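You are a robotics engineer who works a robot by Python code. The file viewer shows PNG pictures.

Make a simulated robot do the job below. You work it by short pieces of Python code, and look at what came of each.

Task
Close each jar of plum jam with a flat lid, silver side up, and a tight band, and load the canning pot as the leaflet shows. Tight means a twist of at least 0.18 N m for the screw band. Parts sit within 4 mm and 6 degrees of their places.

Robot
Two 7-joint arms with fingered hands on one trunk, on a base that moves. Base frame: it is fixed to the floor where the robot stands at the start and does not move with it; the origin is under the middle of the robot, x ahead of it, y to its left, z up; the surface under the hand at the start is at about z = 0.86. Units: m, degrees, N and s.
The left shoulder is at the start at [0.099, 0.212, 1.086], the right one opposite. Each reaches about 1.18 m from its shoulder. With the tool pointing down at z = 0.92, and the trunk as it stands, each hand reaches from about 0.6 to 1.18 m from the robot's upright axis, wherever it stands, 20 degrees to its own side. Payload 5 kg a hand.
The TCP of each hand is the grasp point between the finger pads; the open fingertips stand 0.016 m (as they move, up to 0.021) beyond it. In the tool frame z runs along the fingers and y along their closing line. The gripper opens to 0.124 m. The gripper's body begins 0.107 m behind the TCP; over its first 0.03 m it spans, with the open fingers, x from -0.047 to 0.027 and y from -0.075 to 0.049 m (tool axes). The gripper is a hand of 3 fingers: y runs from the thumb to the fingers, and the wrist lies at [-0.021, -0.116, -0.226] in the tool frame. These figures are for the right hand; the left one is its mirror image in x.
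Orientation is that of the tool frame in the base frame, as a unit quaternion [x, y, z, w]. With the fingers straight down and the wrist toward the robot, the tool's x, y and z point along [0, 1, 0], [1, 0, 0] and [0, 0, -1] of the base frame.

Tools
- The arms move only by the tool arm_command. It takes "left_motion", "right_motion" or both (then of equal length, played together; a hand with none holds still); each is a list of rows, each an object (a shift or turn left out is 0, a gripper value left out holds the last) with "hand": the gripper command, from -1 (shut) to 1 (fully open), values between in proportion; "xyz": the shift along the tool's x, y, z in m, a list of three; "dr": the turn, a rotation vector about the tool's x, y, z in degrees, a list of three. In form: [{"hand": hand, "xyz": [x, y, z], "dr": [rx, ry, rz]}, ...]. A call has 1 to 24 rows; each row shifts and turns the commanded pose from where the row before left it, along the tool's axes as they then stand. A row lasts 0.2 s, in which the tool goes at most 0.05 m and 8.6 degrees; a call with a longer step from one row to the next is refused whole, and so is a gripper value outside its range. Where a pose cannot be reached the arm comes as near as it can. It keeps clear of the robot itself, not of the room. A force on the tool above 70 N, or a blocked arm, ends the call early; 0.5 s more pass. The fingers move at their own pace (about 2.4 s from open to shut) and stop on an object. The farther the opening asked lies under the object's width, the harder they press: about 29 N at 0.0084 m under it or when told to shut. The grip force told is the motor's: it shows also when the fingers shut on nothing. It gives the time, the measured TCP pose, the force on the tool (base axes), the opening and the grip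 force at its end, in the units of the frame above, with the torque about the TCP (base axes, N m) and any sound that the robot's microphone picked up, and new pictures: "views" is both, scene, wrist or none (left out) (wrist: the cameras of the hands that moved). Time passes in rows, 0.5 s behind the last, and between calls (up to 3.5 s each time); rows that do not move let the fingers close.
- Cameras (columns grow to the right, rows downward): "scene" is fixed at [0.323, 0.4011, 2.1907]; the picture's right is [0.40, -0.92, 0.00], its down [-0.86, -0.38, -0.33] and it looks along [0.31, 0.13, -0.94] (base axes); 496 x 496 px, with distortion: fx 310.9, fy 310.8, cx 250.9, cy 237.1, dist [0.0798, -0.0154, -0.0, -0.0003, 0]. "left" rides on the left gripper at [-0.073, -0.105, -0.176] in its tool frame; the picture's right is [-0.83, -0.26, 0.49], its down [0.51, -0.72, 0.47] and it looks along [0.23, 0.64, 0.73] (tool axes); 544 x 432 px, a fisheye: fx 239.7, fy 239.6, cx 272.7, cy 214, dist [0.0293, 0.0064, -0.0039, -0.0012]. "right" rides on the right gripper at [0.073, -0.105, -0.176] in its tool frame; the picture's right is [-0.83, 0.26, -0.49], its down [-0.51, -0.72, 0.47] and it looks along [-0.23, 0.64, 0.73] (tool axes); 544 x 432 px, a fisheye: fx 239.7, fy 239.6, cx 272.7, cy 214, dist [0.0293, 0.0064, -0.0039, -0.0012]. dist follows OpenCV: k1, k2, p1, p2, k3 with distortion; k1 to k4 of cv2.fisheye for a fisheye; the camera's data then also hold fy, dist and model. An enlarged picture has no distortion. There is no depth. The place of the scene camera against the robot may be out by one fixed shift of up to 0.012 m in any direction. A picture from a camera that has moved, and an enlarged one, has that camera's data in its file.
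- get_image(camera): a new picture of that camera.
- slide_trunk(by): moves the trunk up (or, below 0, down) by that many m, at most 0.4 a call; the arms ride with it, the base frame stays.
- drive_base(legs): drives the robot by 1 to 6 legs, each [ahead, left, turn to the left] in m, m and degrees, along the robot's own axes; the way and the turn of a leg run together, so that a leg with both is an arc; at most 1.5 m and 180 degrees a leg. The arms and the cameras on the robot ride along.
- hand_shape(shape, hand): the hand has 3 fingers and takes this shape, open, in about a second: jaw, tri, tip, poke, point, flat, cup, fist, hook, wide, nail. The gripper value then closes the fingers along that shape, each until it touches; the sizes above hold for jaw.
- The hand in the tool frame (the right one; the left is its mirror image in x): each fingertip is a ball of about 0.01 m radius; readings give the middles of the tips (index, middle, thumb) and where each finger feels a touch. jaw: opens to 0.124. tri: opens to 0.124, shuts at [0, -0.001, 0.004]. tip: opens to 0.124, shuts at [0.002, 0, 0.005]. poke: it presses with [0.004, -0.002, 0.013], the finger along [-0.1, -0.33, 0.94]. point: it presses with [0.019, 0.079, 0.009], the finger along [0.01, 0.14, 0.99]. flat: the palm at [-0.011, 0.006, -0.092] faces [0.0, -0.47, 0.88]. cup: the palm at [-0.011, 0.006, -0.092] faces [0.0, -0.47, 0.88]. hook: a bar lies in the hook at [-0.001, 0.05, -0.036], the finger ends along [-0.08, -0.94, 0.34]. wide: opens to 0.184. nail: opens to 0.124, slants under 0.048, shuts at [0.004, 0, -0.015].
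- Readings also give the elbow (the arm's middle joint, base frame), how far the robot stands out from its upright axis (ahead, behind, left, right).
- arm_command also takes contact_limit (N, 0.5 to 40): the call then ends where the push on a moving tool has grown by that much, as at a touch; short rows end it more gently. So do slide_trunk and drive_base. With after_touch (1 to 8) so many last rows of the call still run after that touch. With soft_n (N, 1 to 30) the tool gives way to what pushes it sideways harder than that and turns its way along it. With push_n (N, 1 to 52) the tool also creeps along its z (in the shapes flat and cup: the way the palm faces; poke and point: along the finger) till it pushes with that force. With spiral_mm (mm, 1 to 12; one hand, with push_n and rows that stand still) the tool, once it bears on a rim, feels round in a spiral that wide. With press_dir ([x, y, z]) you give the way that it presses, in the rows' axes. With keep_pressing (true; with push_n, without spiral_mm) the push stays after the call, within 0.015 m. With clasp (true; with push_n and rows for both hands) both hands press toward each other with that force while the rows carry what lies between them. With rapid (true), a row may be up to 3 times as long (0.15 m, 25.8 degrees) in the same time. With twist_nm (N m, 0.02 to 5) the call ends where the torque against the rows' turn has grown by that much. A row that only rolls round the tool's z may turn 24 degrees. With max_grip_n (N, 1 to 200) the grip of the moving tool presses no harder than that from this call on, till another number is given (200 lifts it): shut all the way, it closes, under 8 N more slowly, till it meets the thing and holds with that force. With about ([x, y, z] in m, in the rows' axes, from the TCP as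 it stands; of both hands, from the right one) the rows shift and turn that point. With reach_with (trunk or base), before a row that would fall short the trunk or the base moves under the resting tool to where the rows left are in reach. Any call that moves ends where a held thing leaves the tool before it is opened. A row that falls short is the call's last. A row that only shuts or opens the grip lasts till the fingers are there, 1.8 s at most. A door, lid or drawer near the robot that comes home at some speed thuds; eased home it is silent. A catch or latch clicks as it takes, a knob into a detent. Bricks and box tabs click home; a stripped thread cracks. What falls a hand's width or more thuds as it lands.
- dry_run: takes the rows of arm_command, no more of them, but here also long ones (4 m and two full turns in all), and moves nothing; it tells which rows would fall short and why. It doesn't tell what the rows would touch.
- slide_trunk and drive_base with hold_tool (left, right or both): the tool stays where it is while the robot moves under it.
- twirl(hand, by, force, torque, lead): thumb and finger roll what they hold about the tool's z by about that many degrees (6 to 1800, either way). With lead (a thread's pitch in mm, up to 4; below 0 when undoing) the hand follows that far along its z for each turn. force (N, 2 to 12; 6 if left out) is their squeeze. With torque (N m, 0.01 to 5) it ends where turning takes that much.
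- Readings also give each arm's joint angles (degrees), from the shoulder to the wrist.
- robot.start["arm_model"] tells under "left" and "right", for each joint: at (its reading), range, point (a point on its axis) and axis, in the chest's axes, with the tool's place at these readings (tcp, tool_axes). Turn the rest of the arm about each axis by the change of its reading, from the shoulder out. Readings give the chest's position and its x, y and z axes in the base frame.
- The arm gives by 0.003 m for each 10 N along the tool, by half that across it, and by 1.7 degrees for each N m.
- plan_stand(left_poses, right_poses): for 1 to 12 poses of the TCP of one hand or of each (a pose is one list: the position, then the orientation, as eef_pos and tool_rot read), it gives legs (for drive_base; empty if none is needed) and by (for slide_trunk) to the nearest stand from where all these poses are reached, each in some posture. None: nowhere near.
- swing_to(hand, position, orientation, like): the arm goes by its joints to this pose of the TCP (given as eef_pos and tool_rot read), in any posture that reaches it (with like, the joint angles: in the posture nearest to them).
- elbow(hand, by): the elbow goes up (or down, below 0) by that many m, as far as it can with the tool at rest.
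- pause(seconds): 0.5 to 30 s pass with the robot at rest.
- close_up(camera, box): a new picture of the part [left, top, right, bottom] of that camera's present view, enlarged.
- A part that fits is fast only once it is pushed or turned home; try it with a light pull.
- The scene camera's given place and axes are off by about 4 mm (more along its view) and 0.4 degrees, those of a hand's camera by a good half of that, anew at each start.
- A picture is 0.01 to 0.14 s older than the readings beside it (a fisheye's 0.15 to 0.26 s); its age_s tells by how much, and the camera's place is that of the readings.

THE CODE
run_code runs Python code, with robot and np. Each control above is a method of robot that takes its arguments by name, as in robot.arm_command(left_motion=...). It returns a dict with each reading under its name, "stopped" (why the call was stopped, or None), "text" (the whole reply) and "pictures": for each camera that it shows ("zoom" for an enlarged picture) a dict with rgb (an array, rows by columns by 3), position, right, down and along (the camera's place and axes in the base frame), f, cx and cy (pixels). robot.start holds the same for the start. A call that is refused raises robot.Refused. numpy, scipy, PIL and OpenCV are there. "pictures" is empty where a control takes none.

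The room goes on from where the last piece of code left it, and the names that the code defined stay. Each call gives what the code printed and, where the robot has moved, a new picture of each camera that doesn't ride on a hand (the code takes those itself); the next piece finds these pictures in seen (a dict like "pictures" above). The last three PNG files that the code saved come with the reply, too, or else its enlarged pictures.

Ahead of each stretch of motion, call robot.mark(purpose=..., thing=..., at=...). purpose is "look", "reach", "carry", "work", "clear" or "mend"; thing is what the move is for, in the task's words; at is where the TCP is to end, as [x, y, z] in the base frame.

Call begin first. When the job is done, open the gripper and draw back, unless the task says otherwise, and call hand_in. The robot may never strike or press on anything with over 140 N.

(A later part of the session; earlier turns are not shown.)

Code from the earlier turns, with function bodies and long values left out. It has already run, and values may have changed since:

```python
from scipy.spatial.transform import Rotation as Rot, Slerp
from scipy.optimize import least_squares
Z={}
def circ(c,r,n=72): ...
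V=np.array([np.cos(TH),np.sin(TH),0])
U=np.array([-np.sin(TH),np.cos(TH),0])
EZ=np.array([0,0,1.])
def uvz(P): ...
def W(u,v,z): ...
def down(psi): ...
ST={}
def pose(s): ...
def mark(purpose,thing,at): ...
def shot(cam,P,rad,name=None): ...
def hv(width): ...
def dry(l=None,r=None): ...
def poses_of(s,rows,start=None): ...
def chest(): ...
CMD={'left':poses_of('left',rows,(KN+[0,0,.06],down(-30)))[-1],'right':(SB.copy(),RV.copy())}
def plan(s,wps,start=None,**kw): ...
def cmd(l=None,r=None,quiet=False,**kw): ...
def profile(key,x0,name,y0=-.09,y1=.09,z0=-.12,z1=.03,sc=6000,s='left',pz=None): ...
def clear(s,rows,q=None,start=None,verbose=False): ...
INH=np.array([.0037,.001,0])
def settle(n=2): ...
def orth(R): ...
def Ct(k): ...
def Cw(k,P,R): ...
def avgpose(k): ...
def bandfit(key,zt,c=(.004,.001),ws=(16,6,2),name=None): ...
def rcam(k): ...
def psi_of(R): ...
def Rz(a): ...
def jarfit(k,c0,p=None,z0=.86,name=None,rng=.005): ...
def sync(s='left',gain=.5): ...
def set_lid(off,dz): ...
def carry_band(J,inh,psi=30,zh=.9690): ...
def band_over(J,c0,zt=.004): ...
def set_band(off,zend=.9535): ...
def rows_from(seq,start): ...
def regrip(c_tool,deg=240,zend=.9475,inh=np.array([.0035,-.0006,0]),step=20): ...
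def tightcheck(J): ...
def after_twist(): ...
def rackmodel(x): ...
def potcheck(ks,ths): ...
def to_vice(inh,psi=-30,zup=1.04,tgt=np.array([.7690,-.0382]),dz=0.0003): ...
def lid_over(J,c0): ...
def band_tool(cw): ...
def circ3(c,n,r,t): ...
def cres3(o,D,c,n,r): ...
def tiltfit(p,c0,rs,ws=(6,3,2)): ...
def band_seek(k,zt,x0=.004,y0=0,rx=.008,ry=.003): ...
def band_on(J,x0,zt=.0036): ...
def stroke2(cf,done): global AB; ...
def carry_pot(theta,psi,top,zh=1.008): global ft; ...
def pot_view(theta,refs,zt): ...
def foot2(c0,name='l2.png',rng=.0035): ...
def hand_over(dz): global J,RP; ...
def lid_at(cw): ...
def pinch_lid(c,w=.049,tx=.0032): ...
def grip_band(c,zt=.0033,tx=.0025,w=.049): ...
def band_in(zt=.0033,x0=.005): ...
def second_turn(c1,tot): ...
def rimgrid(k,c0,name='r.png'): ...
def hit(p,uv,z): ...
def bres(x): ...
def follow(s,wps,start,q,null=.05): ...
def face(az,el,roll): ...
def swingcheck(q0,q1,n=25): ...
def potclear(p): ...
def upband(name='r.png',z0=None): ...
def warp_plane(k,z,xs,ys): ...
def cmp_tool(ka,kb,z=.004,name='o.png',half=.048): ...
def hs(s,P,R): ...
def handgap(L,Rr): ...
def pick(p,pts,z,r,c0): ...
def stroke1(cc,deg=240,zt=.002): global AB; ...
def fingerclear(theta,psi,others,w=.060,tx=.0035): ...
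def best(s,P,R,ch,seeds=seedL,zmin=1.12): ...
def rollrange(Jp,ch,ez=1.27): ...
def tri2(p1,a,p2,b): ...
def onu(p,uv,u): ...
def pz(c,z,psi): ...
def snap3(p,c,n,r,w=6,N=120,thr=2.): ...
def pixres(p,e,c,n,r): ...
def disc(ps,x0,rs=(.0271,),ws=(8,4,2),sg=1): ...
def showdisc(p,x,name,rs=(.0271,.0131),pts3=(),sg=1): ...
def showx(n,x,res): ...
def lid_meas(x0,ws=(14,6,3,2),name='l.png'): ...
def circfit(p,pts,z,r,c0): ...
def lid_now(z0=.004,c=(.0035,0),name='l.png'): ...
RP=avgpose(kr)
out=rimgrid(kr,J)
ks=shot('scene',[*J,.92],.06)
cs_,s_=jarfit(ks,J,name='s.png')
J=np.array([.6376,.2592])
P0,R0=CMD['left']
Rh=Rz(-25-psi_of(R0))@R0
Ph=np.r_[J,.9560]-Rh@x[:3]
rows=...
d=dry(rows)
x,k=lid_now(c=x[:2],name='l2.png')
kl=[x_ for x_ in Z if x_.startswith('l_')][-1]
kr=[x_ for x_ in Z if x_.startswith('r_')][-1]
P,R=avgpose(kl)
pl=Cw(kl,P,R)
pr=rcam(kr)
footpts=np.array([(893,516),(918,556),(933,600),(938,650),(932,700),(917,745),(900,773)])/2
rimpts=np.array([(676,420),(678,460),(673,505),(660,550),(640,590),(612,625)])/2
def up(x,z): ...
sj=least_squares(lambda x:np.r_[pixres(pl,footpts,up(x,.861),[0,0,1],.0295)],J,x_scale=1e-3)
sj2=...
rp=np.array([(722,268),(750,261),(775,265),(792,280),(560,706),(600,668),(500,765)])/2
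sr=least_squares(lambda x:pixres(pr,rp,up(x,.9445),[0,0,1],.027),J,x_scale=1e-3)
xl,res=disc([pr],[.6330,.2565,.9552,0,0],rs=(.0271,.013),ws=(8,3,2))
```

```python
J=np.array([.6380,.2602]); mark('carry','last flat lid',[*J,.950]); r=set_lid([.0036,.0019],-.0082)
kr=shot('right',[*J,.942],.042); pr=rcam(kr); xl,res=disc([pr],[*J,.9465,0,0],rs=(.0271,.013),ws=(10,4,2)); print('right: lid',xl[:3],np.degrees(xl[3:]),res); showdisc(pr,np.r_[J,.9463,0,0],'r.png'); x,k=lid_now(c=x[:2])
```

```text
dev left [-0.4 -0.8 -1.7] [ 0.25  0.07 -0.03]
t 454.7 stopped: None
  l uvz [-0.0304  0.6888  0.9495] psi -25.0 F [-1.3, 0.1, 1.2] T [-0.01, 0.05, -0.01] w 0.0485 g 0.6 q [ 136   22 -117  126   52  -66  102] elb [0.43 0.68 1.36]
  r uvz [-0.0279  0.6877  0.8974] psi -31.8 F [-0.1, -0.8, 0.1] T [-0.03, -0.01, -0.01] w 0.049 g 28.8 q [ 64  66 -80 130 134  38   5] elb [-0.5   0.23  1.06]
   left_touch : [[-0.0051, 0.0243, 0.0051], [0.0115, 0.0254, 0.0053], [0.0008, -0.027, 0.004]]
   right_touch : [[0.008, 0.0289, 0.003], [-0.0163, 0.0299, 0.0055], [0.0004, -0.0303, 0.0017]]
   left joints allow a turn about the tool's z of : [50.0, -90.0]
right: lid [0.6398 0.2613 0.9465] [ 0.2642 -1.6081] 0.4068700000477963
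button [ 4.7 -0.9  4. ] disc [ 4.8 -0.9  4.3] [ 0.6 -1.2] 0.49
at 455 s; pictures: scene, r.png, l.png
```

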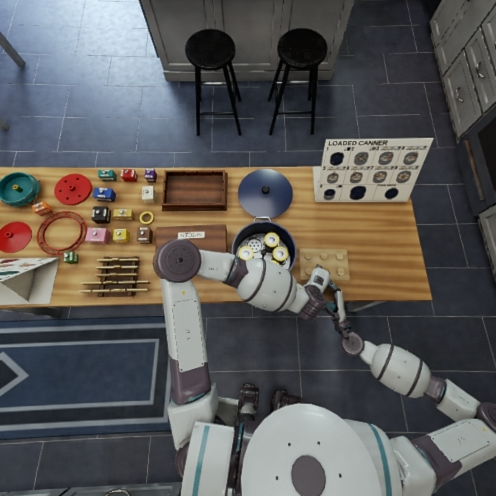

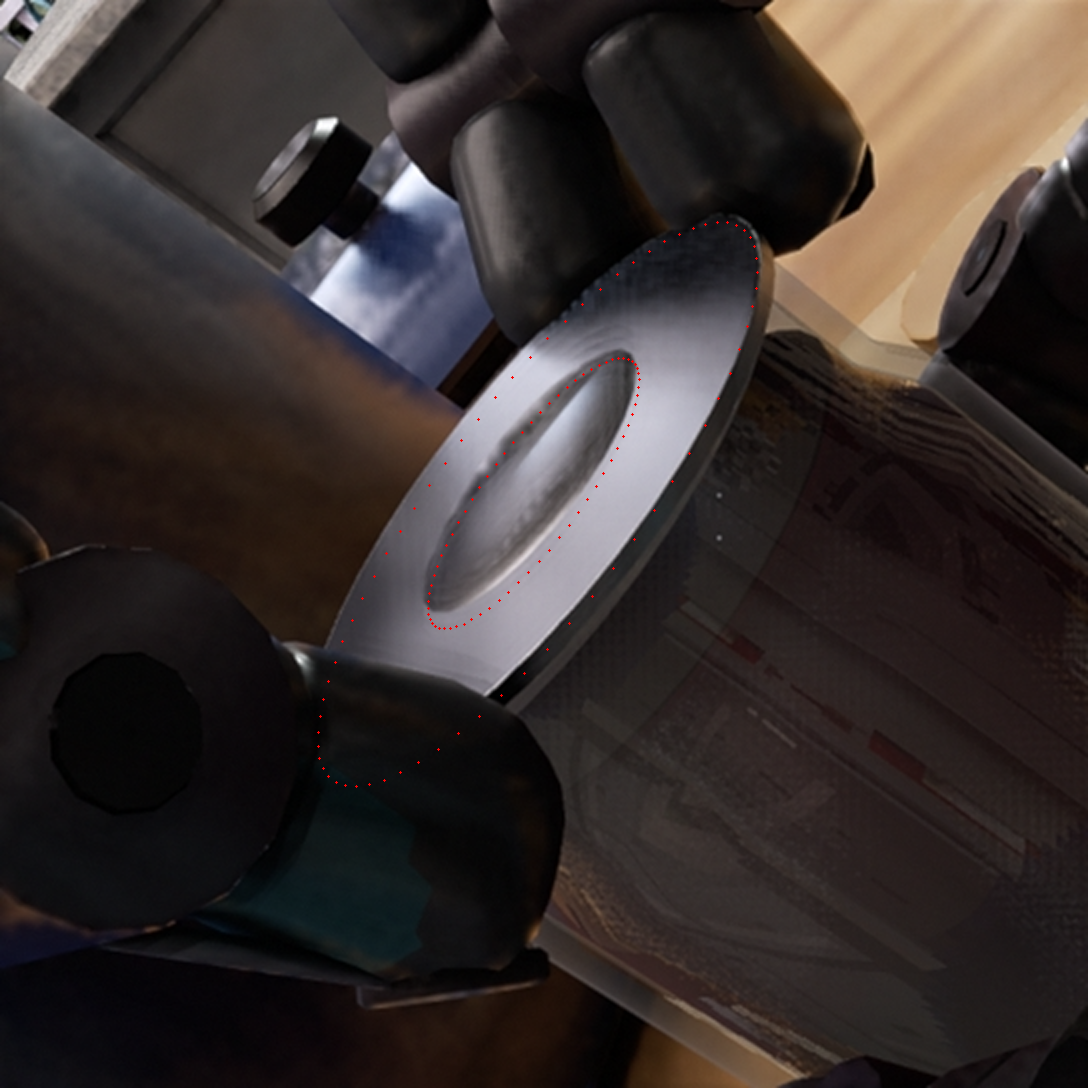

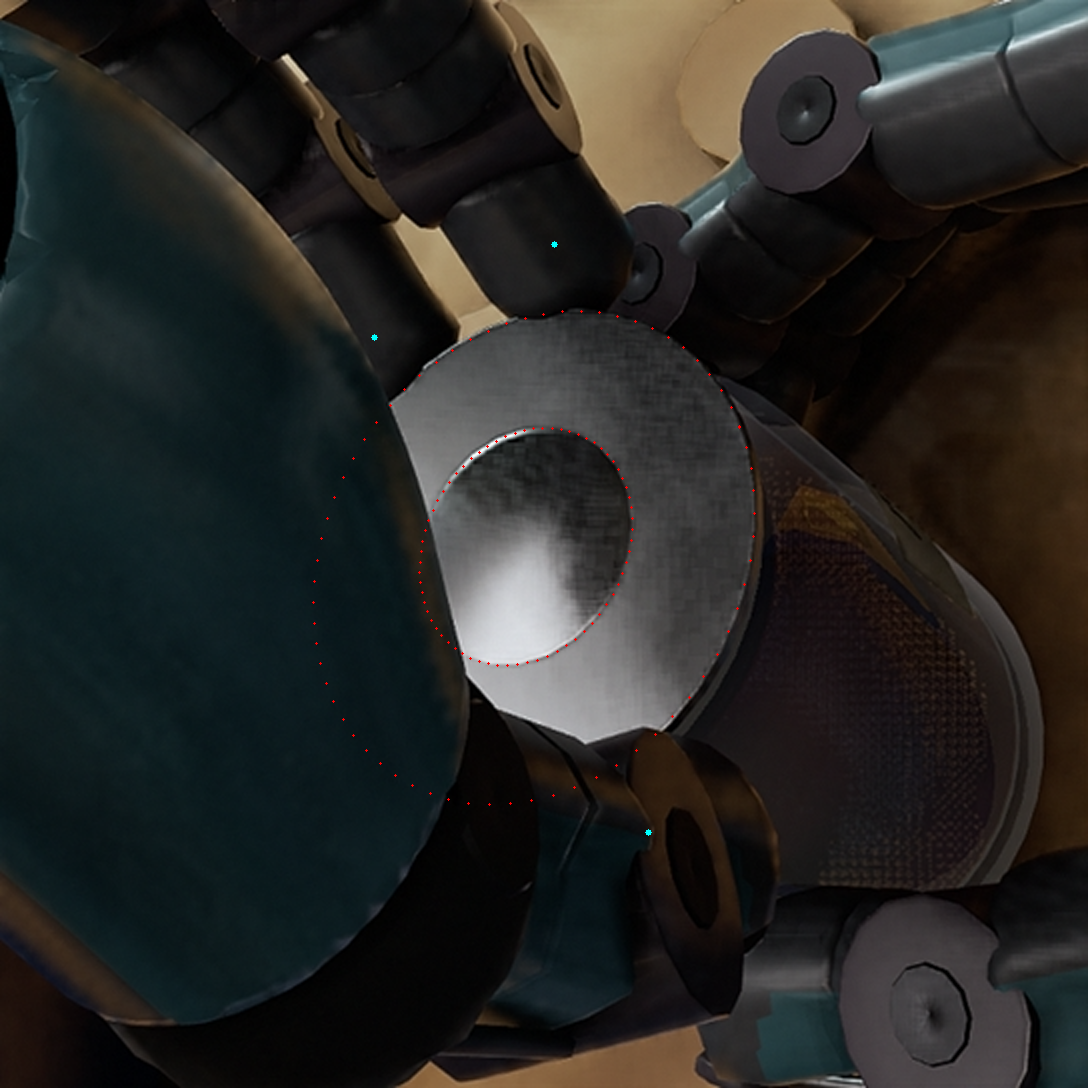

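```python
mark('clear','last flat lid, on its jar',pose('left')[0]); r=cmd([{'hand':hv(.068)}]+settle(1))
kr=shot('right',[*J,.942],.042); pr=rcam(kr); xl,res=disc([pr],[.639,.261,.9463,0,0],rs=(.0271,.013),ws=(10,4,2)); print('right: lid',xl[:3],np.degrees(xl[3:]),res); showdisc(pr,xl,'r.png'); x,k=lid_now(c=x[:2],name='l.png')
kp=shot('right',pose('left')[0]+[0,0,.04],.10); profile(kp,0.,'p.png',z0=-.10,z1=.025); print(ST['left_fingertips'])
```

```text
dev left [-1.  -0.3  0.1] [ 0.18  0.22 -0.11]
t 456.9 stopped: None
  l uvz [-0.031   0.6893  0.9513] psi -25.1 F [-0.4, 0.5, 0.7] T [0.0, 0.04, -0.02] w 0.0667 g 0.1 q [ 136   22 -117  126   52  -67  102] elb [0.43 0.69 1.36]
  r uvz [-0.0279  0.6877  0.8974] psi -31.8 F [1.2, 0.5, 0.6] T [-0.08, 0.02, -0.01] w 0.049 g 28.5 q [ 64  66 -80 130 134  38   5] elb [-0.5   0.23  1.06]
   left_mean force : [0.02, 0.05, 0.16]
   right_mean force : [0.1, -0.08, 0.12]
   right_touch : [[0.0082, 0.0291, 0.0023], [-0.0168, 0.0294, 0.0061], [0.0004, -0.0294, 0.001]]
   left joints allow a turn about the tool's z of : [50.0, -90.0]
right: lid [0.639  0.2603 0.946 ] [-0.2026 -0.156 ] 0.43156267802254134
button [ 5.  -0.6  4. ] disc [ 4.5 -1.4  2.6] [ 0.3 -0.7] 0.41
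[[-0.0073, 0.0451, 0.0054], [0.016, 0.0428, 0.0047], [0.0003, -0.0445, 0.0035]]
at 457 s; pictures: scene, r.png, l.png, p.png
```

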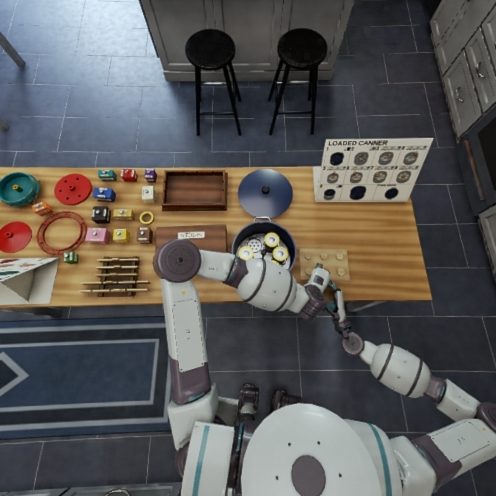

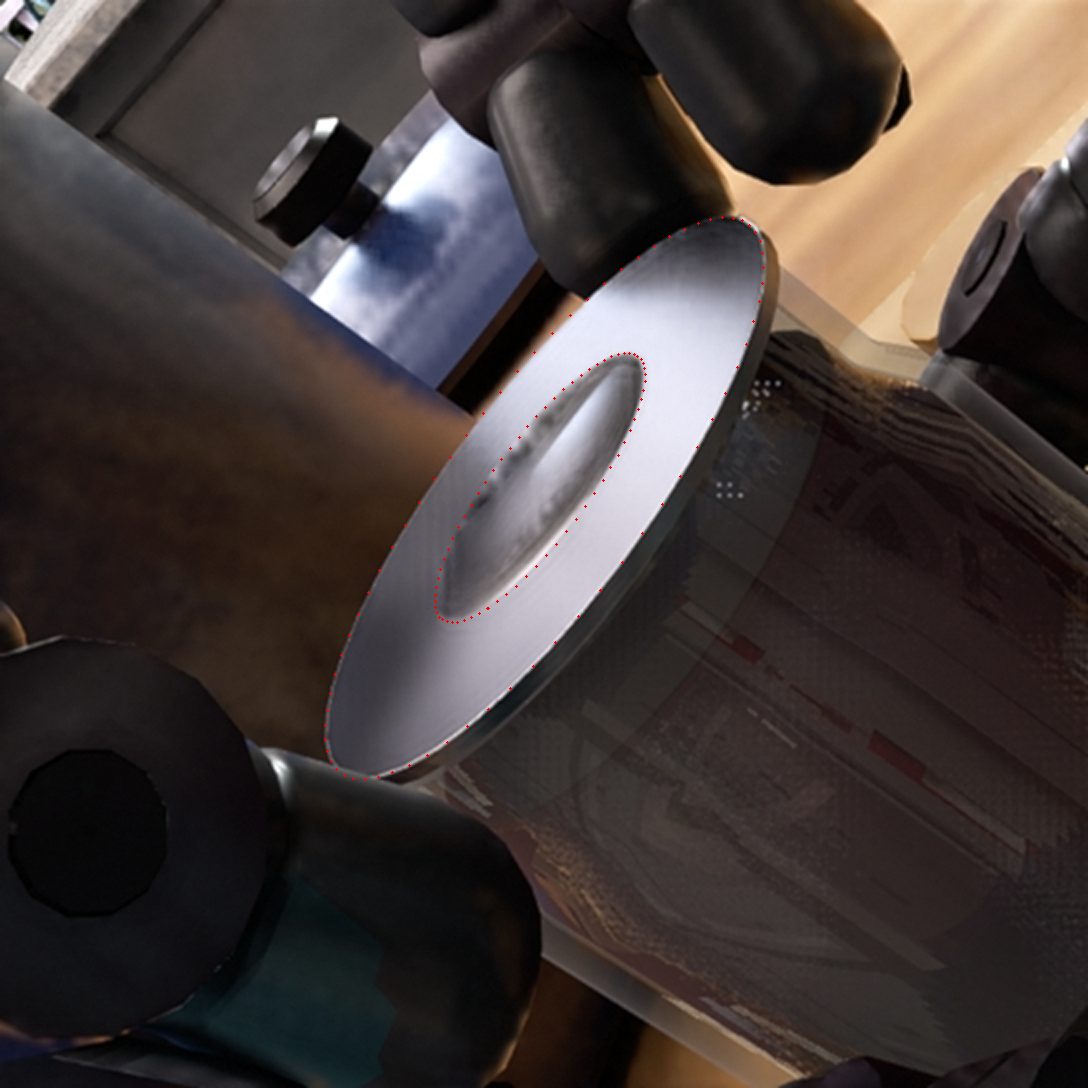

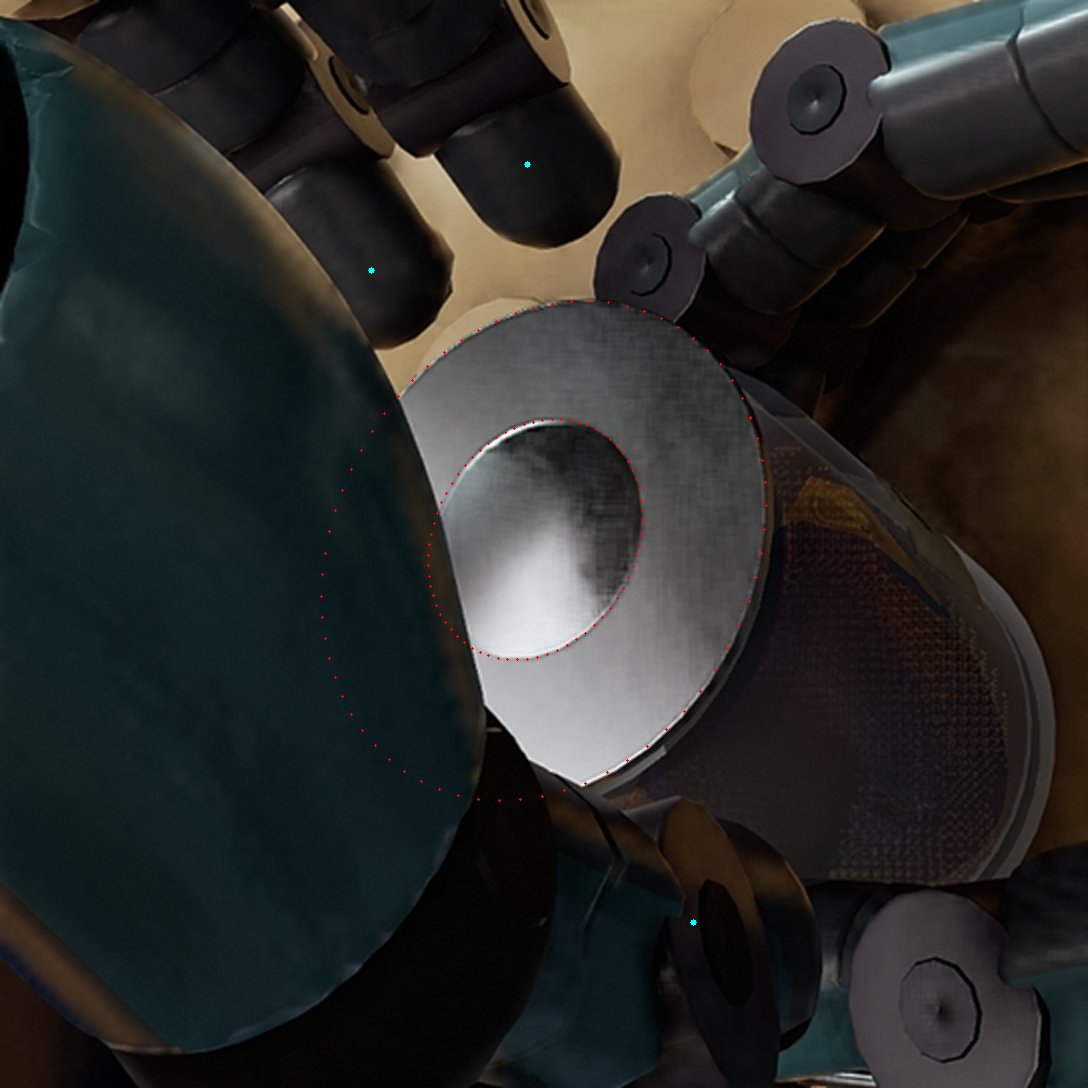

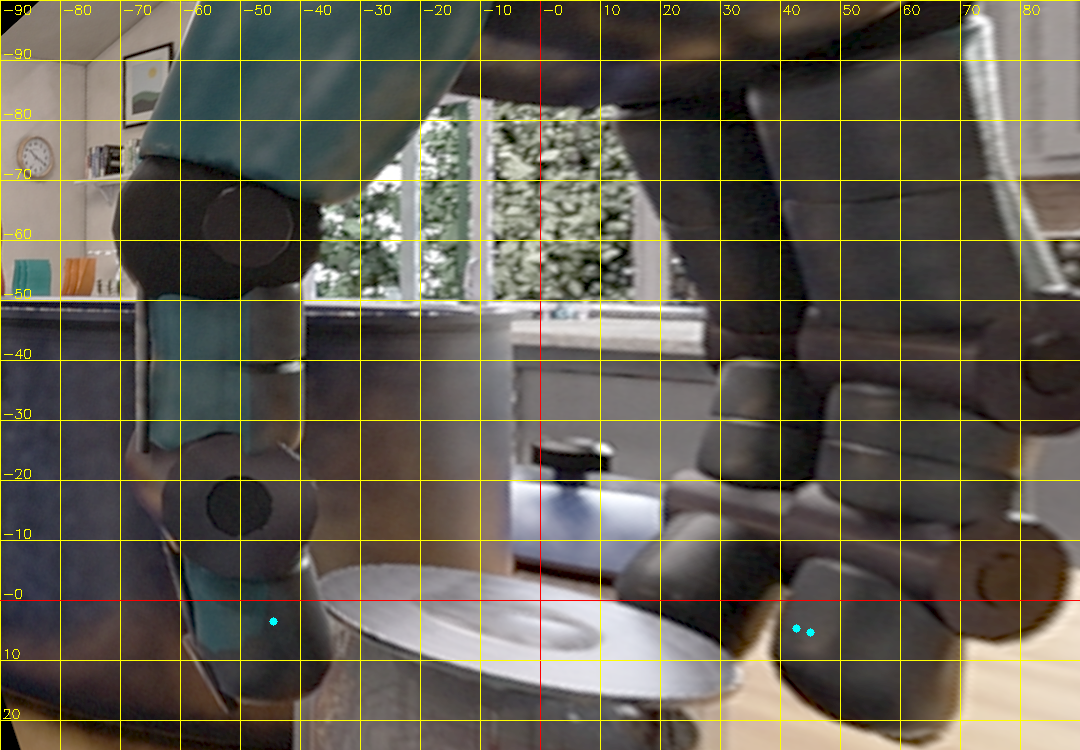

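```python
J=np.array([.6386,.2602])
OBS={'allspice':(.659,.7103,.90,.959),'curry':(.7457,.82,1.0135,1.0467),'mustard':(.659,.7053,1.097,1.15),'box':(.3,.6175,1.0713,1.25),'boxbase':(.3,.625,1.0585,1.25),'cover':(.33,.622,.76,.951),'saffron':(.759,.82,.90,.955)}
def bandclear(psi,c=(.690,1.0225),tx=.003,dy=0.):
    R=down(psi); P=W(*c,0)-R@[tx,0,0]; out=[]
    def rect(x0,x1,y0,y1): return np.array([[a,b,0] for a in np.linspace(x0,x1,9) for b in np.linspace(y0,y1,5)])
    hi_=np.vstack([rect(-.013,.013,-.0675-dy,-.041),rect(-.020,.027,.044,.071+dy)]); lo_=np.vstack([rect(-.01,.01,-.057-dy,-.035),rect(-.018,.026,.035,.056+dy)])
    for n,(u0,u1,v0,v1) in OBS.items():
        X=P+(lo_ if n=='boxbase' else hi_)@R.T; u,v=X@U,X@V
        du=np.maximum(u0-u,u-u1); dv=np.maximum(v0-v,v-v1); d=np.where((du<0)&(dv<0),np.maximum(du,dv),np.hypot(np.maximum(du,0),np.maximum(dv,0))); out.append((round(d.min()*1000),n))
    return sorted(out)[:2]
for psi in range(-180,81,5):
    b=bandclear(psi)
    if b[0][0]>-3: print(psi,b,best('left',W(.69,1.0225,.877),down(psi),chest())[0])
```

```text
-135 [(2, 'allspice'), (7, 'curry')] -70
-130 [(3, 'curry'), (6, 'allspice')] -78
-125 [(-2, 'curry'), (11, 'allspice')] -58
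-70 [(1, 'curry'), (14, 'box')] 29
-65 [(5, 'curry'), (15, 'box')] 34
-60 [(10, 'curry'), (16, 'box')] 39
-55 [(15, 'curry'), (17, 'box')] 43
-50 [(13, 'mustard'), (16, 'box')] 47
-45 [(8, 'mustard'), (15, 'allspice')] 51
-40 [(5, 'mustard'), (9, 'allspice')] 54
-35 [(3, 'mustard'), (5, 'allspice')] 57
-30 [(0, 'allspice'), (1, 'mustard')] 60
25 [(-2, 'allspice'), (0, 'mustard')] 60
30 [(0, 'allspice'), (2, 'mustard')] 57
35 [(2, 'allspice'), (7, 'mustard')] 56
40 [(4, 'curry'), (7, 'allspice')] 52
45 [(-1, 'curry'), (13, 'allspice')] 49
at 457 s; pictures: none, as the robot has not moved
```

```python
sync('left',.4); P0,R0=CMD['left']; B5=W(.690,1.0228,.874); Rg=down(-53)@Rot.from_euler('x',-.8,degrees=True).as_matrix(); Ph=np.r_[B5[:2],.8935]-Rg@[.003,0,0]
rows=plan('left',[(np.r_[P0[:2],1.055],R0,{'r':.045}),(W(.33,.86,1.06),down(-40),{'r':.1,'hand':hv(.070)}),(Ph+EZ*.115,Rg,{'r':.06}),(Ph,Rg,{'v':.035})],vmax=.06)+settle()
clear('left',rows); print([tuple(uvz(P).round(2).tolist()) for P,R in poses_of('left',rows,CMD['left'])]); d=dry(rows); assert 'short' not in d['text']
mark('reach','last screw band',Ph); r=cmd(rows,rapid=True)
def band_now(z0,c=(.003,0),name='l.png',rx=.006):
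    k=shot('left',pose('left')[0]+pose('left')[1]@[0,0,z0+.004],.052); c1=band_seek(k,z0,x0=c[0],y0=c[1],rx=rx,ry=rx); cc,c2=bandfit(k,z0,c=c1,ws=(6,3,2),name=name); x=tiltfit(Ct(k),cc,(.022,.0305)); return cc,x,k
P,R=pose('left'); c0=R.T@(B5-P); print('by pose',c0*1000); cc,x,k=band_now(c0[2],c0[:2]); ks=shot('scene',B5,.13,'s.png')
```

```text
22 rows: pot clearance 0.176, joint margin 16, err 0.000, end q [102  63 -79  49 122 -66 -68] elb [0.72 0.53 1.17]
[(-0.03, 0.69, 0.97), (-0.03, 0.69, 1.01), (-0.0, 0.7, 1.05), (0.05, 0.73, 1.06), (0.1, 0.75, 1.06), (0.15, 0.78, 1.06), (0.21, 0.8, 1.06), (0.26, 0.83, 1.06), (0.31, 0.85, 1.06), (0.36, 0.87, 1.05), (0.41, 0.9, 1.05), (0.47, 0.92, 1.04), (0.52, 0.94, 1.03), (0.57, 0.97, 1.03), (0.62, 0.99, 1.02), (0.67, 1.01, 1.0), (0.68, 1.02, 0.98), (0.69, 1.02, 0.94), (0.69, 1.02, 0.91), (0.69, 1.02, 0.89), (0.69, 1.02, 0.89), (0.69, 1.02, 0.89)]
22 rows; ['every row is in reach']
 dev left [ 1.1 -3.1  0.5] [-0.05  0.    0.39]
t 461.5 stopped: None
  l uvz [0.6893 1.0173 0.894 ] psi -52.6 F [-0.9, 0.2, -0.3] T [0.01, 0.02, 0.0] w 0.0694 g 0.1 q [ 118   64 -110   50  140  -59  -73] elb [0.72 0.54 1.22]
  r uvz [-0.0278  0.6879  0.8973] psi -31.9 F [2.0, -0.2, 0.6] T [-0.09, 0.02, 0.04] w 0.049 g 29.0 q [ 65  66 -80 130 134  38   5] elb [-0.5   0.23  1.06]
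   left_mean force : [0.36, 0.02, -0.45]
   right_mean force : [1.2, 0.72, 1.32]
   right_touch : [[0.0082, 0.0291, 0.0032], [-0.0161, 0.029, 0.0059], [0.0003, -0.0299, 0.0014]]
   left joints allow a turn about the tool's z of : [30.0, -200.0]
by pose [ 4.7552  2.5248 20.0418]
l_302 band inner [ 7.4  2.5 20. ] 93 0.33 outer [ 7.6  2.5 20. ] 69 0.55
centre [ 8.3  4.3 24. ] tilt [-2.2  0.2] rms 0.432 181
at 462 s; pictures: scene, l.png, s.png
```

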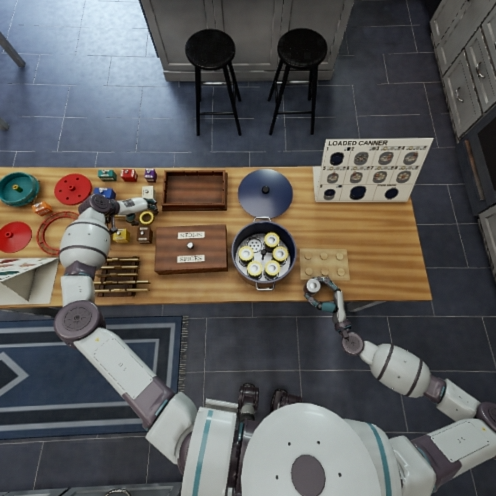

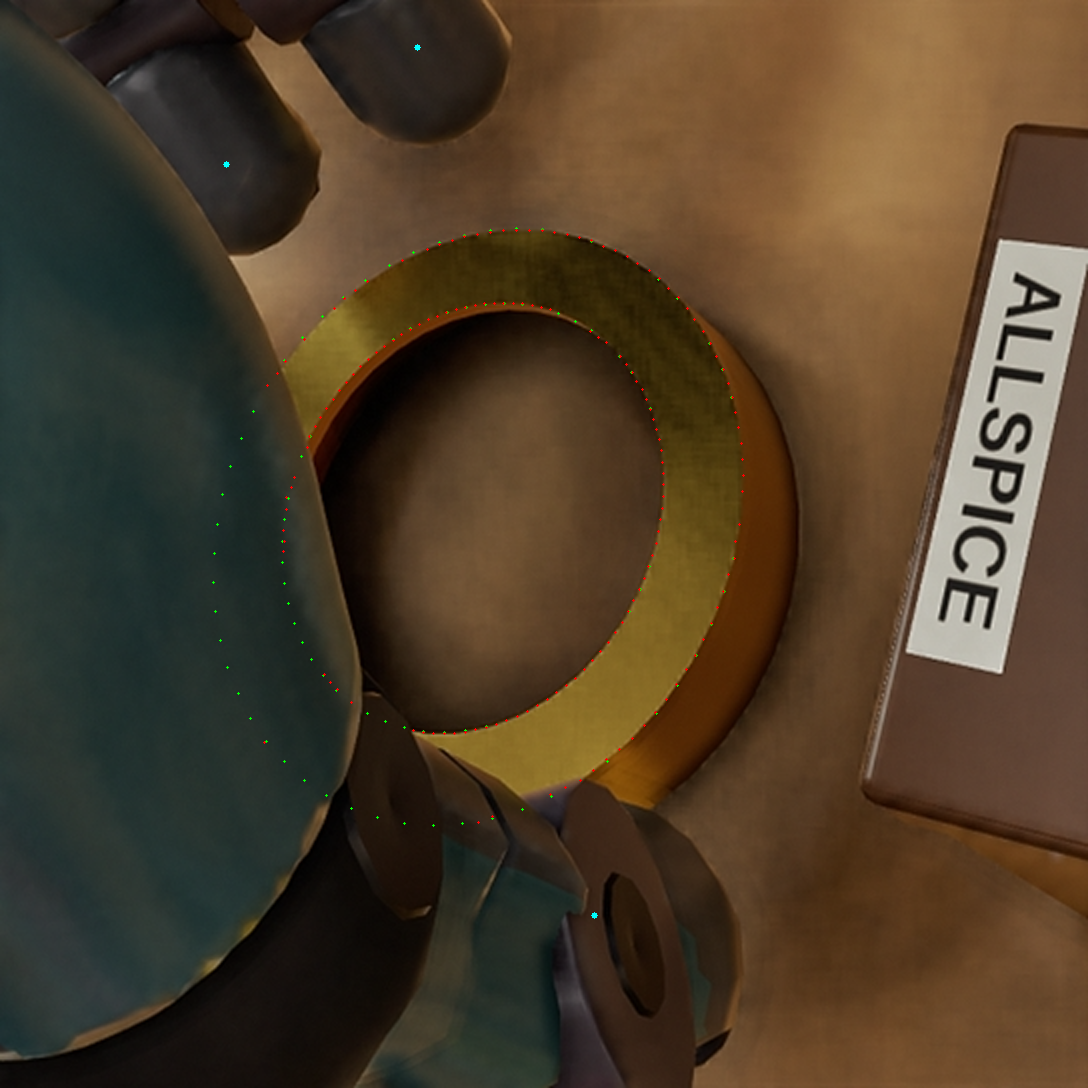

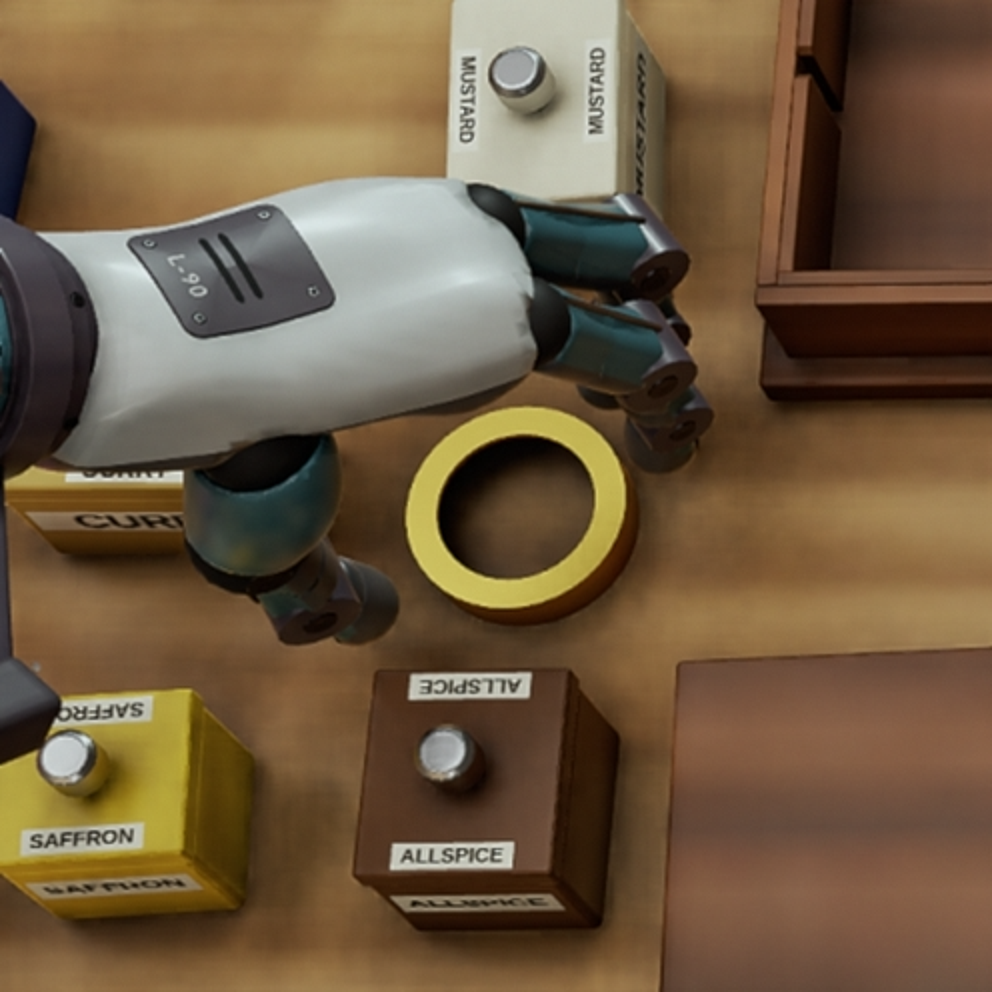

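```python
sync('left',.3); P0,R0=CMD['left']; lat=R0@[.0046,.0024,0]; lat[2]=0
rows=plan('left',[(P0+lat-EZ*.003,R0,{'r':.002,'v':.005}),(P0+lat-EZ*.0187,R0,{'v':.004})]); r=cmd(rows+settle(1),contact_limit=2.2)
P,R=pose('left'); cc,x,k=band_now(.002,(.003,0),rx=.004); print(ST['left_fingertips'])
```

```text
dev left [-1.6 -1.2  0. ] [-0.14  0.13  0.18]
t 463.5 stopped: stopped in row 7 (left hand): the force on the tool changed by as much as was asked; the commanded pose now lies on the row's line, as far along as the tool got
  l uvz [0.6878 1.0234 0.876 ] psi -52.7 F [0.2, 0.5, 1.4] T [-0.01, 0.0, -0.03] w 0.0695 g 0.1 q [ 115   62 -108   48  141  -59  -75] elb [0.71 0.55 1.21]
  r uvz [-0.0281  0.6875  0.8974] psi -31.8 F [0.4, -0.2, 0.5] T [-0.07, 0.05, 0.0] w 0.0487 g 28.5 q [ 65  66 -80 131 134  38   5] elb [-0.5   0.23  1.06]
   right_touch : [[0.008, 0.029, 0.0024], [-0.0152, 0.0293, 0.0065], [-0.0001, -0.0291, 0.0018]]
   left joints allow a turn about the tool's z of : [20.0, -40.0]
   stopped in row 7 (left hand) : the force on the tool changed by as much as was asked; the commanded pose now lies on the row's line, as far along as the tool got
l_304 band inner [ 2.2 -2.2  2. ] 84 0.53 outer [ 2.4 -2.   2. ] 48 0.45
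centre [ 2.6 -1.6  3.1] tilt [-0.1 -0.5] rms 0.111 158
[[-0.0089, 0.0451, 0.0048], [0.0166, 0.0452, 0.0054], [0.0001, -0.0451, 0.0029]]
at 464 s; pictures: scene, l.png
```

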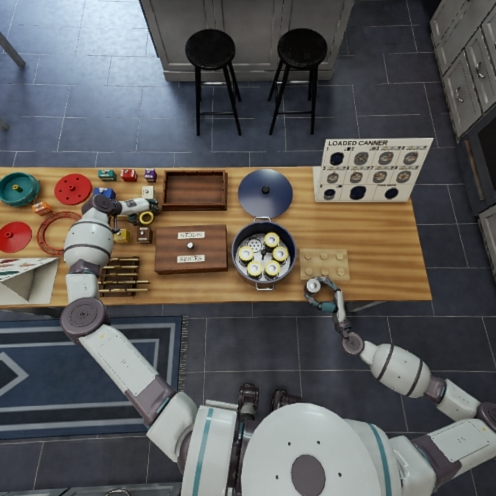

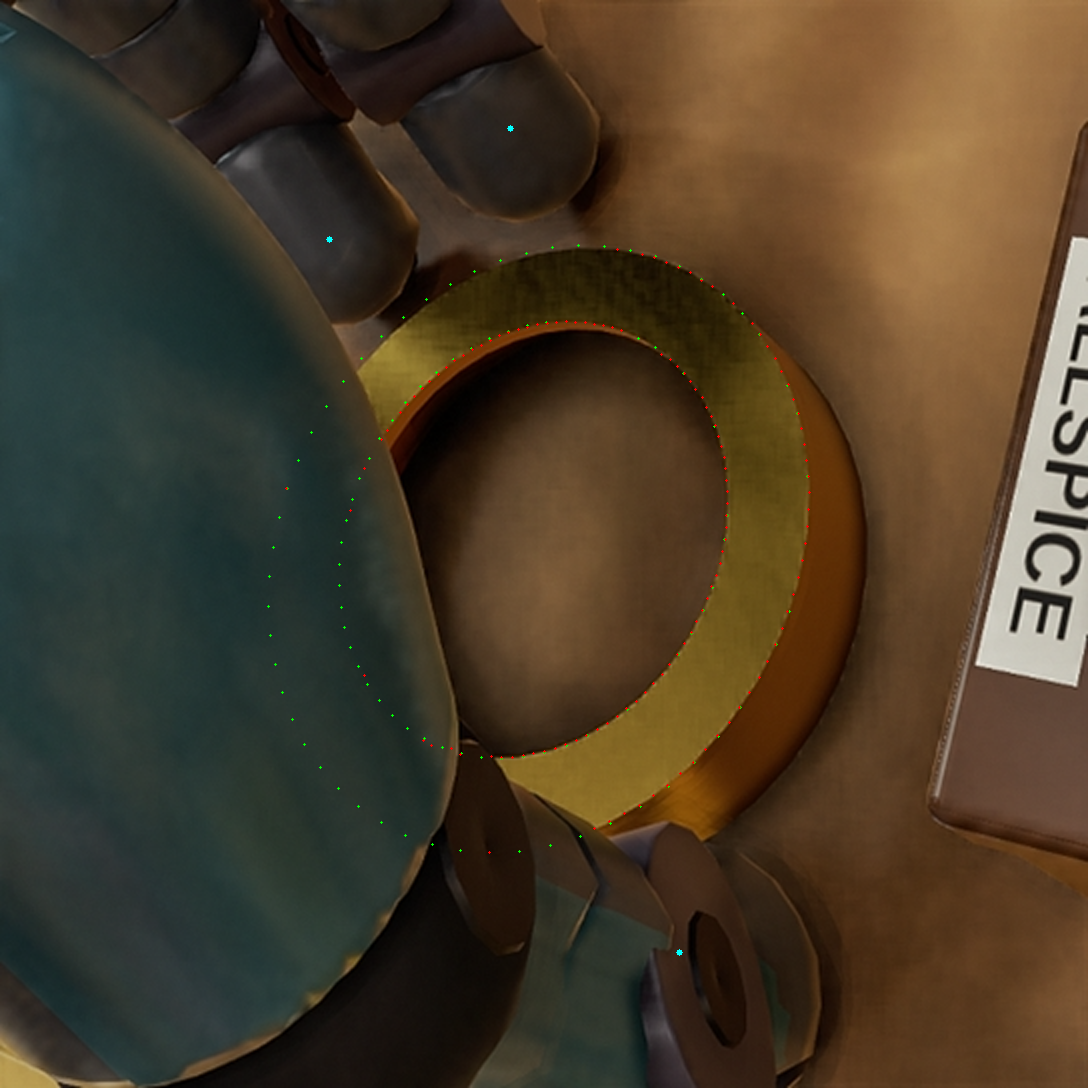

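```python
r=cmd([{'hand':hv(.0515)}]+settle(2)); print(ST['left_fingertips']); cc,x,k=band_now(.0024,(.003,0),rx=.004); kb0=k
```

```text
dev left [-1.7 -1.1  0.4] [-0.14  0.13  0.18]
t 465.4 stopped: None
  l uvz [0.6877 1.0235 0.8764] psi -52.7 F [1.0, 0.2, 1.3] T [0.06, 0.03, 0.0] w 0.0522 g 3.3 q [ 115   62 -108   48  141  -59  -75] elb [0.71 0.55 1.21]
  r uvz [-0.028   0.6876  0.8974] psi -31.8 F [-0.1, -0.2, -0.1] T [-0.07, 0.06, -0.03] w 0.0487 g 28.6 q [ 65  66 -80 131 134  38   5] elb [-0.5   0.23  1.06]
   left_mean force : [0.0, -0.06, 0.5]
   left_touch : [[-0.0073, 0.0282, 0.0046], [0.0127, 0.0287, 0.0049], [0.0004, -0.0319, 0.006]]
   right_mean force : [0.15, -0.17, 0.45]
   right_touch : [[0.0076, 0.0294, 0.0027], [-0.0149, 0.029, 0.0055], [0.0003, -0.0303, 0.0021]]
   left joints allow a turn about the tool's z of : [20.0, -40.0]
[[-0.0091, 0.0362, 0.0053], [0.0154, 0.036, 0.0063], [0.0002, -0.0382, 0.0042]]
l_305 band inner [ 3.3 -0.6  2.4] 79 0.45 outer [ 3.6 -0.5  2.4] 56 0.41
centre [4.2 0.7 5.8] tilt [-1.4 -1.6] rms 0.617 143
at 465 s; pictures: scene, l.png
```

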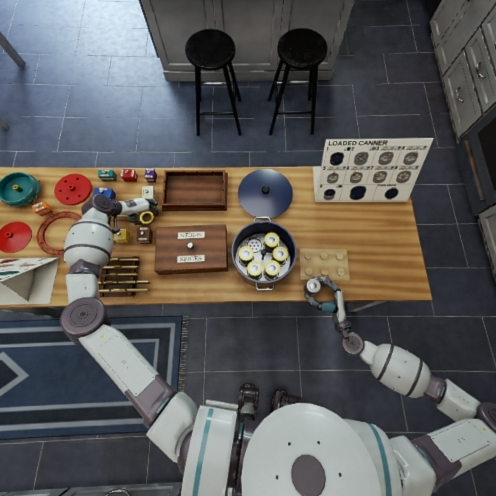

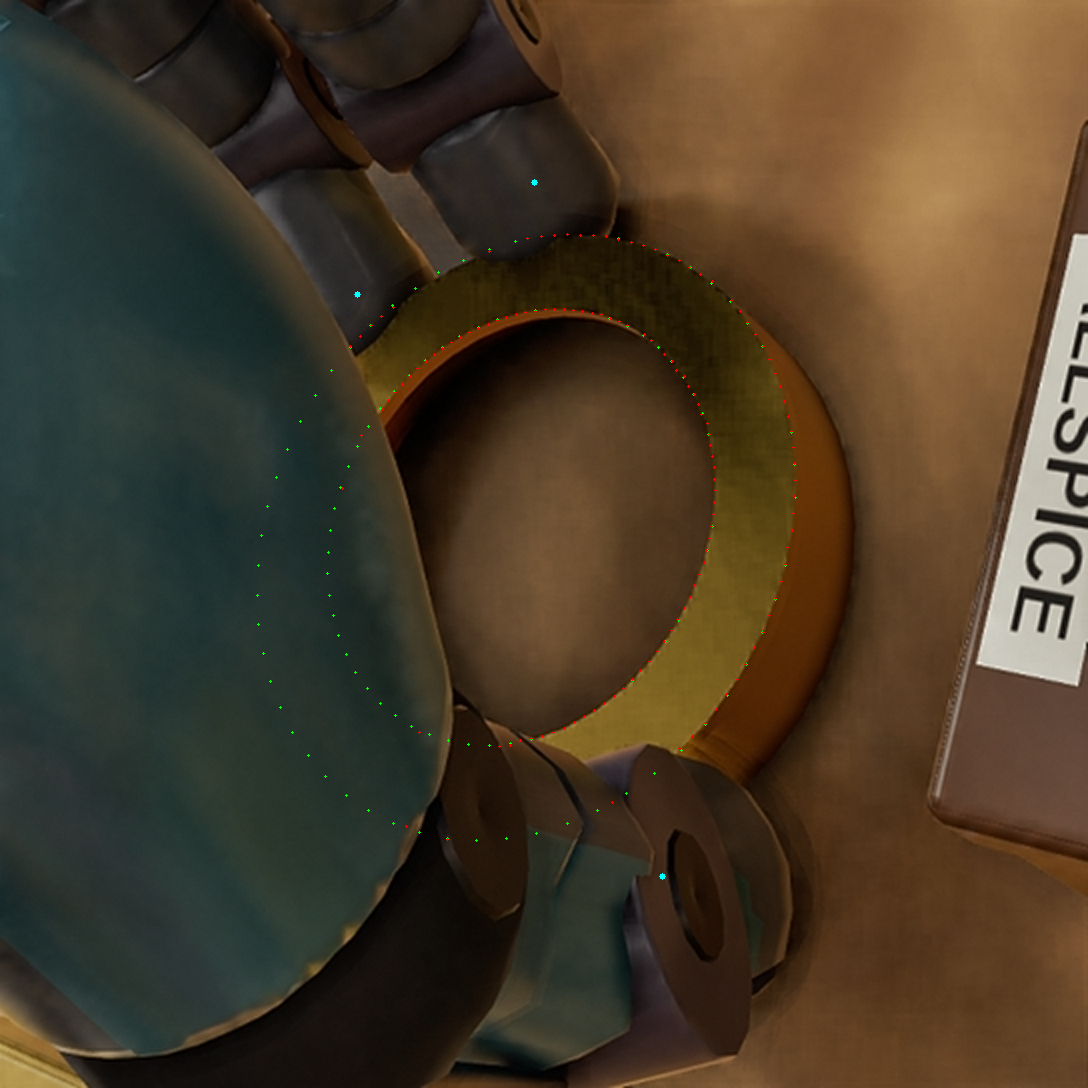

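```python
sync('left',.4); P0,R0=CMD['left']; mark('carry','last screw band',[*J,.969])
r=cmd(plan('left',[(P0+EZ*.025,R0,{'v':.008})])+settle(1)); cc,x,k=band_now(.0024,(.003,0),rx=.004); cmp_tool(kb0,k); kb1=k
```

```text
dev left [ 1.2 -2.   1.6] [-0.08  0.08  0.26]
t 466.6 stopped: None
  l uvz [0.6899 1.0222 0.9027] psi -52.6 F [0.2, -0.1, 0.3] T [0.0, -0.01, -0.02] w 0.0531 g 7.1 q [ 118   63 -108   49  139  -60  -73] elb [0.72 0.54 1.22]
  r uvz [-0.028   0.6876  0.8974] psi -31.8 F [0.3, 0.9, 0.1] T [-0.07, 0.06, -0.03] w 0.0487 g 28.9 q [ 65  66 -80 131 134  38   5] elb [-0.5   0.23  1.06]
   left_touch : [[-0.0069, 0.0285, 0.0049], [0.0125, 0.028, 0.0053], [0.0007, -0.029, 0.0033]]
   right_touch : [[0.0075, 0.0291, 0.0037], [-0.0153, 0.028, 0.0064], [0.0002, -0.0311, 0.0022]]
   left joints allow a turn about the tool's z of : [30.0, -200.0]
l_306 band inner [ 3.5 -0.8  2.4] 67 0.55 outer [ 3.7 -0.4  2.4] 58 0.51
centre [ 3.7 -0.   3.7] tilt [-2.2  0.5] rms 0.209 137
at 467 s; pictures: scene, l.png, o.png
```

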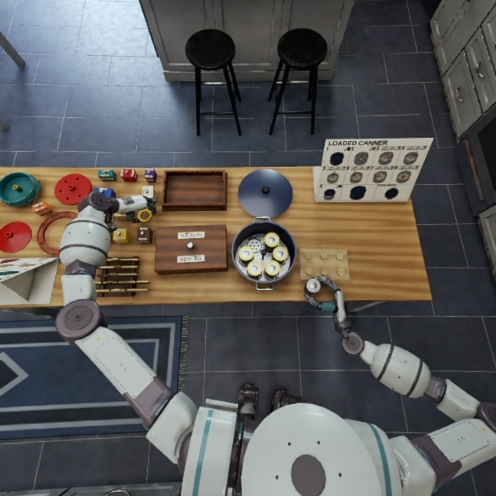

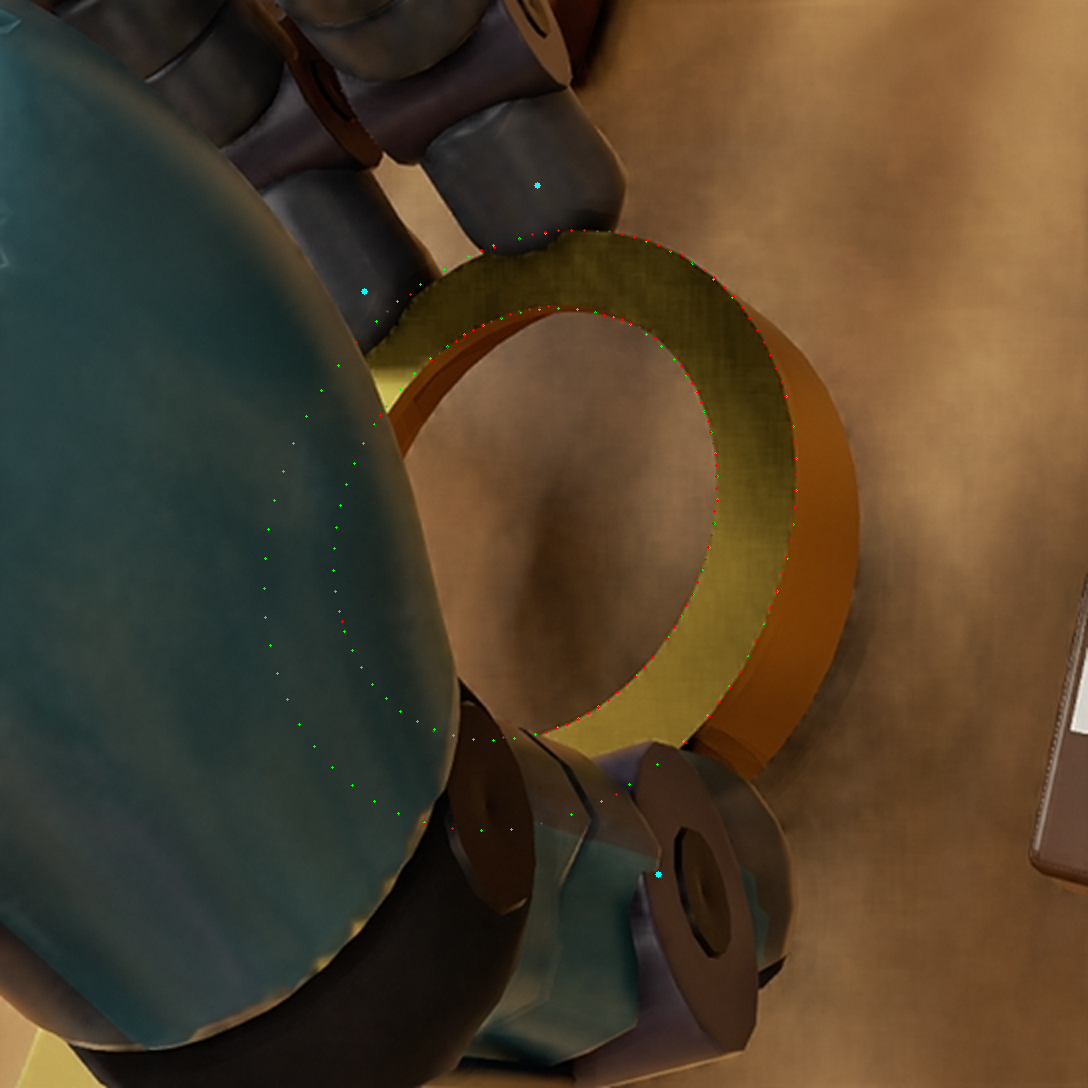

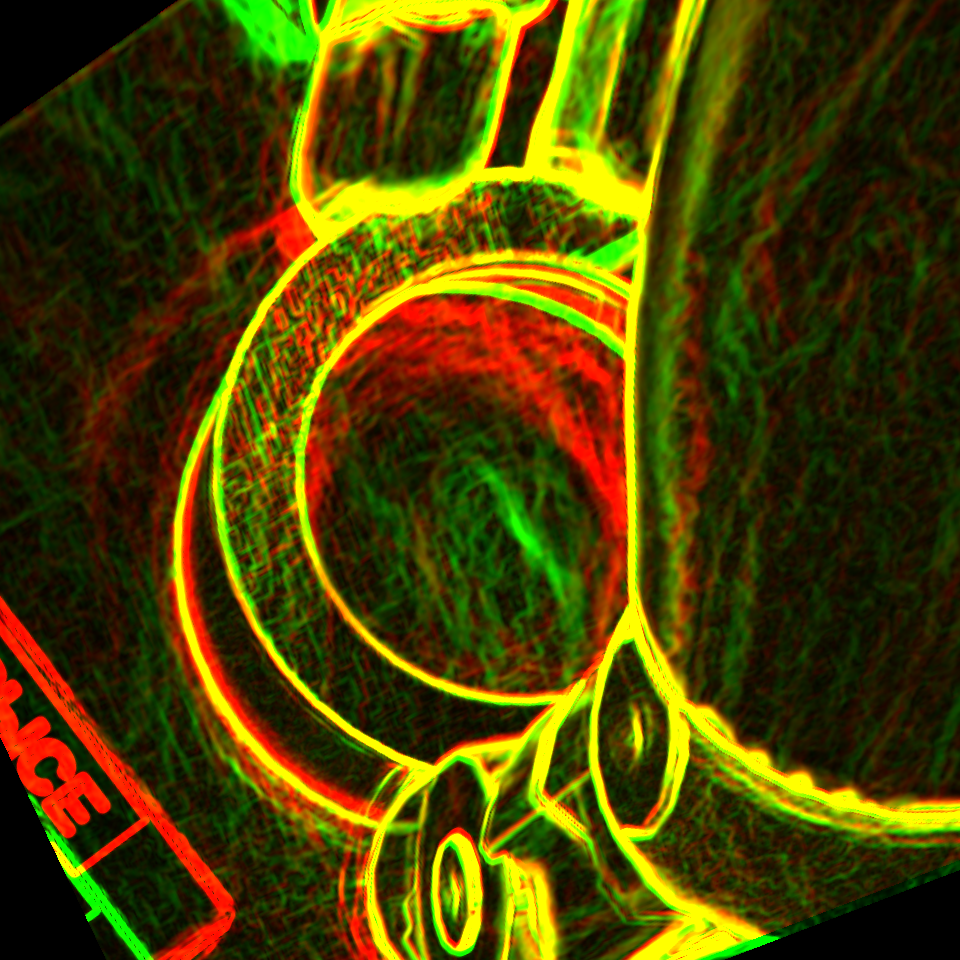

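```python
import inspect
print(INH, CMD, pose('left'), ST['left_joint angles'])
```

```text
[0.0037 0.001  0.    ] {'left': (array([0.65  , 1.0491, 0.9011]), array([[ 0.4773,  0.8786,  0.013 ],
       [ 0.8787, -0.4773, -0.0053],
       [ 0.0015,  0.0139, -0.9999]])), 'right': (array([0.6388, 0.2578, 0.898 ]), array([[ 0.0188,  0.9914,  0.1297],
       [ 0.1967, -0.1308,  0.9717],
       [ 0.9803,  0.0072, -0.1974]]))} (array([0.6477, 1.0494, 0.9027]), array([[ 0.4733,  0.8808,  0.0137],
       [ 0.8809, -0.4733, -0.0035],
       [ 0.0035,  0.0137, -0.9999]])) [117.5, 63.3, -107.7, 49.1, 138.7, -60.1, -72.7]
at 467 s; pictures: none, as the robot has not moved
```

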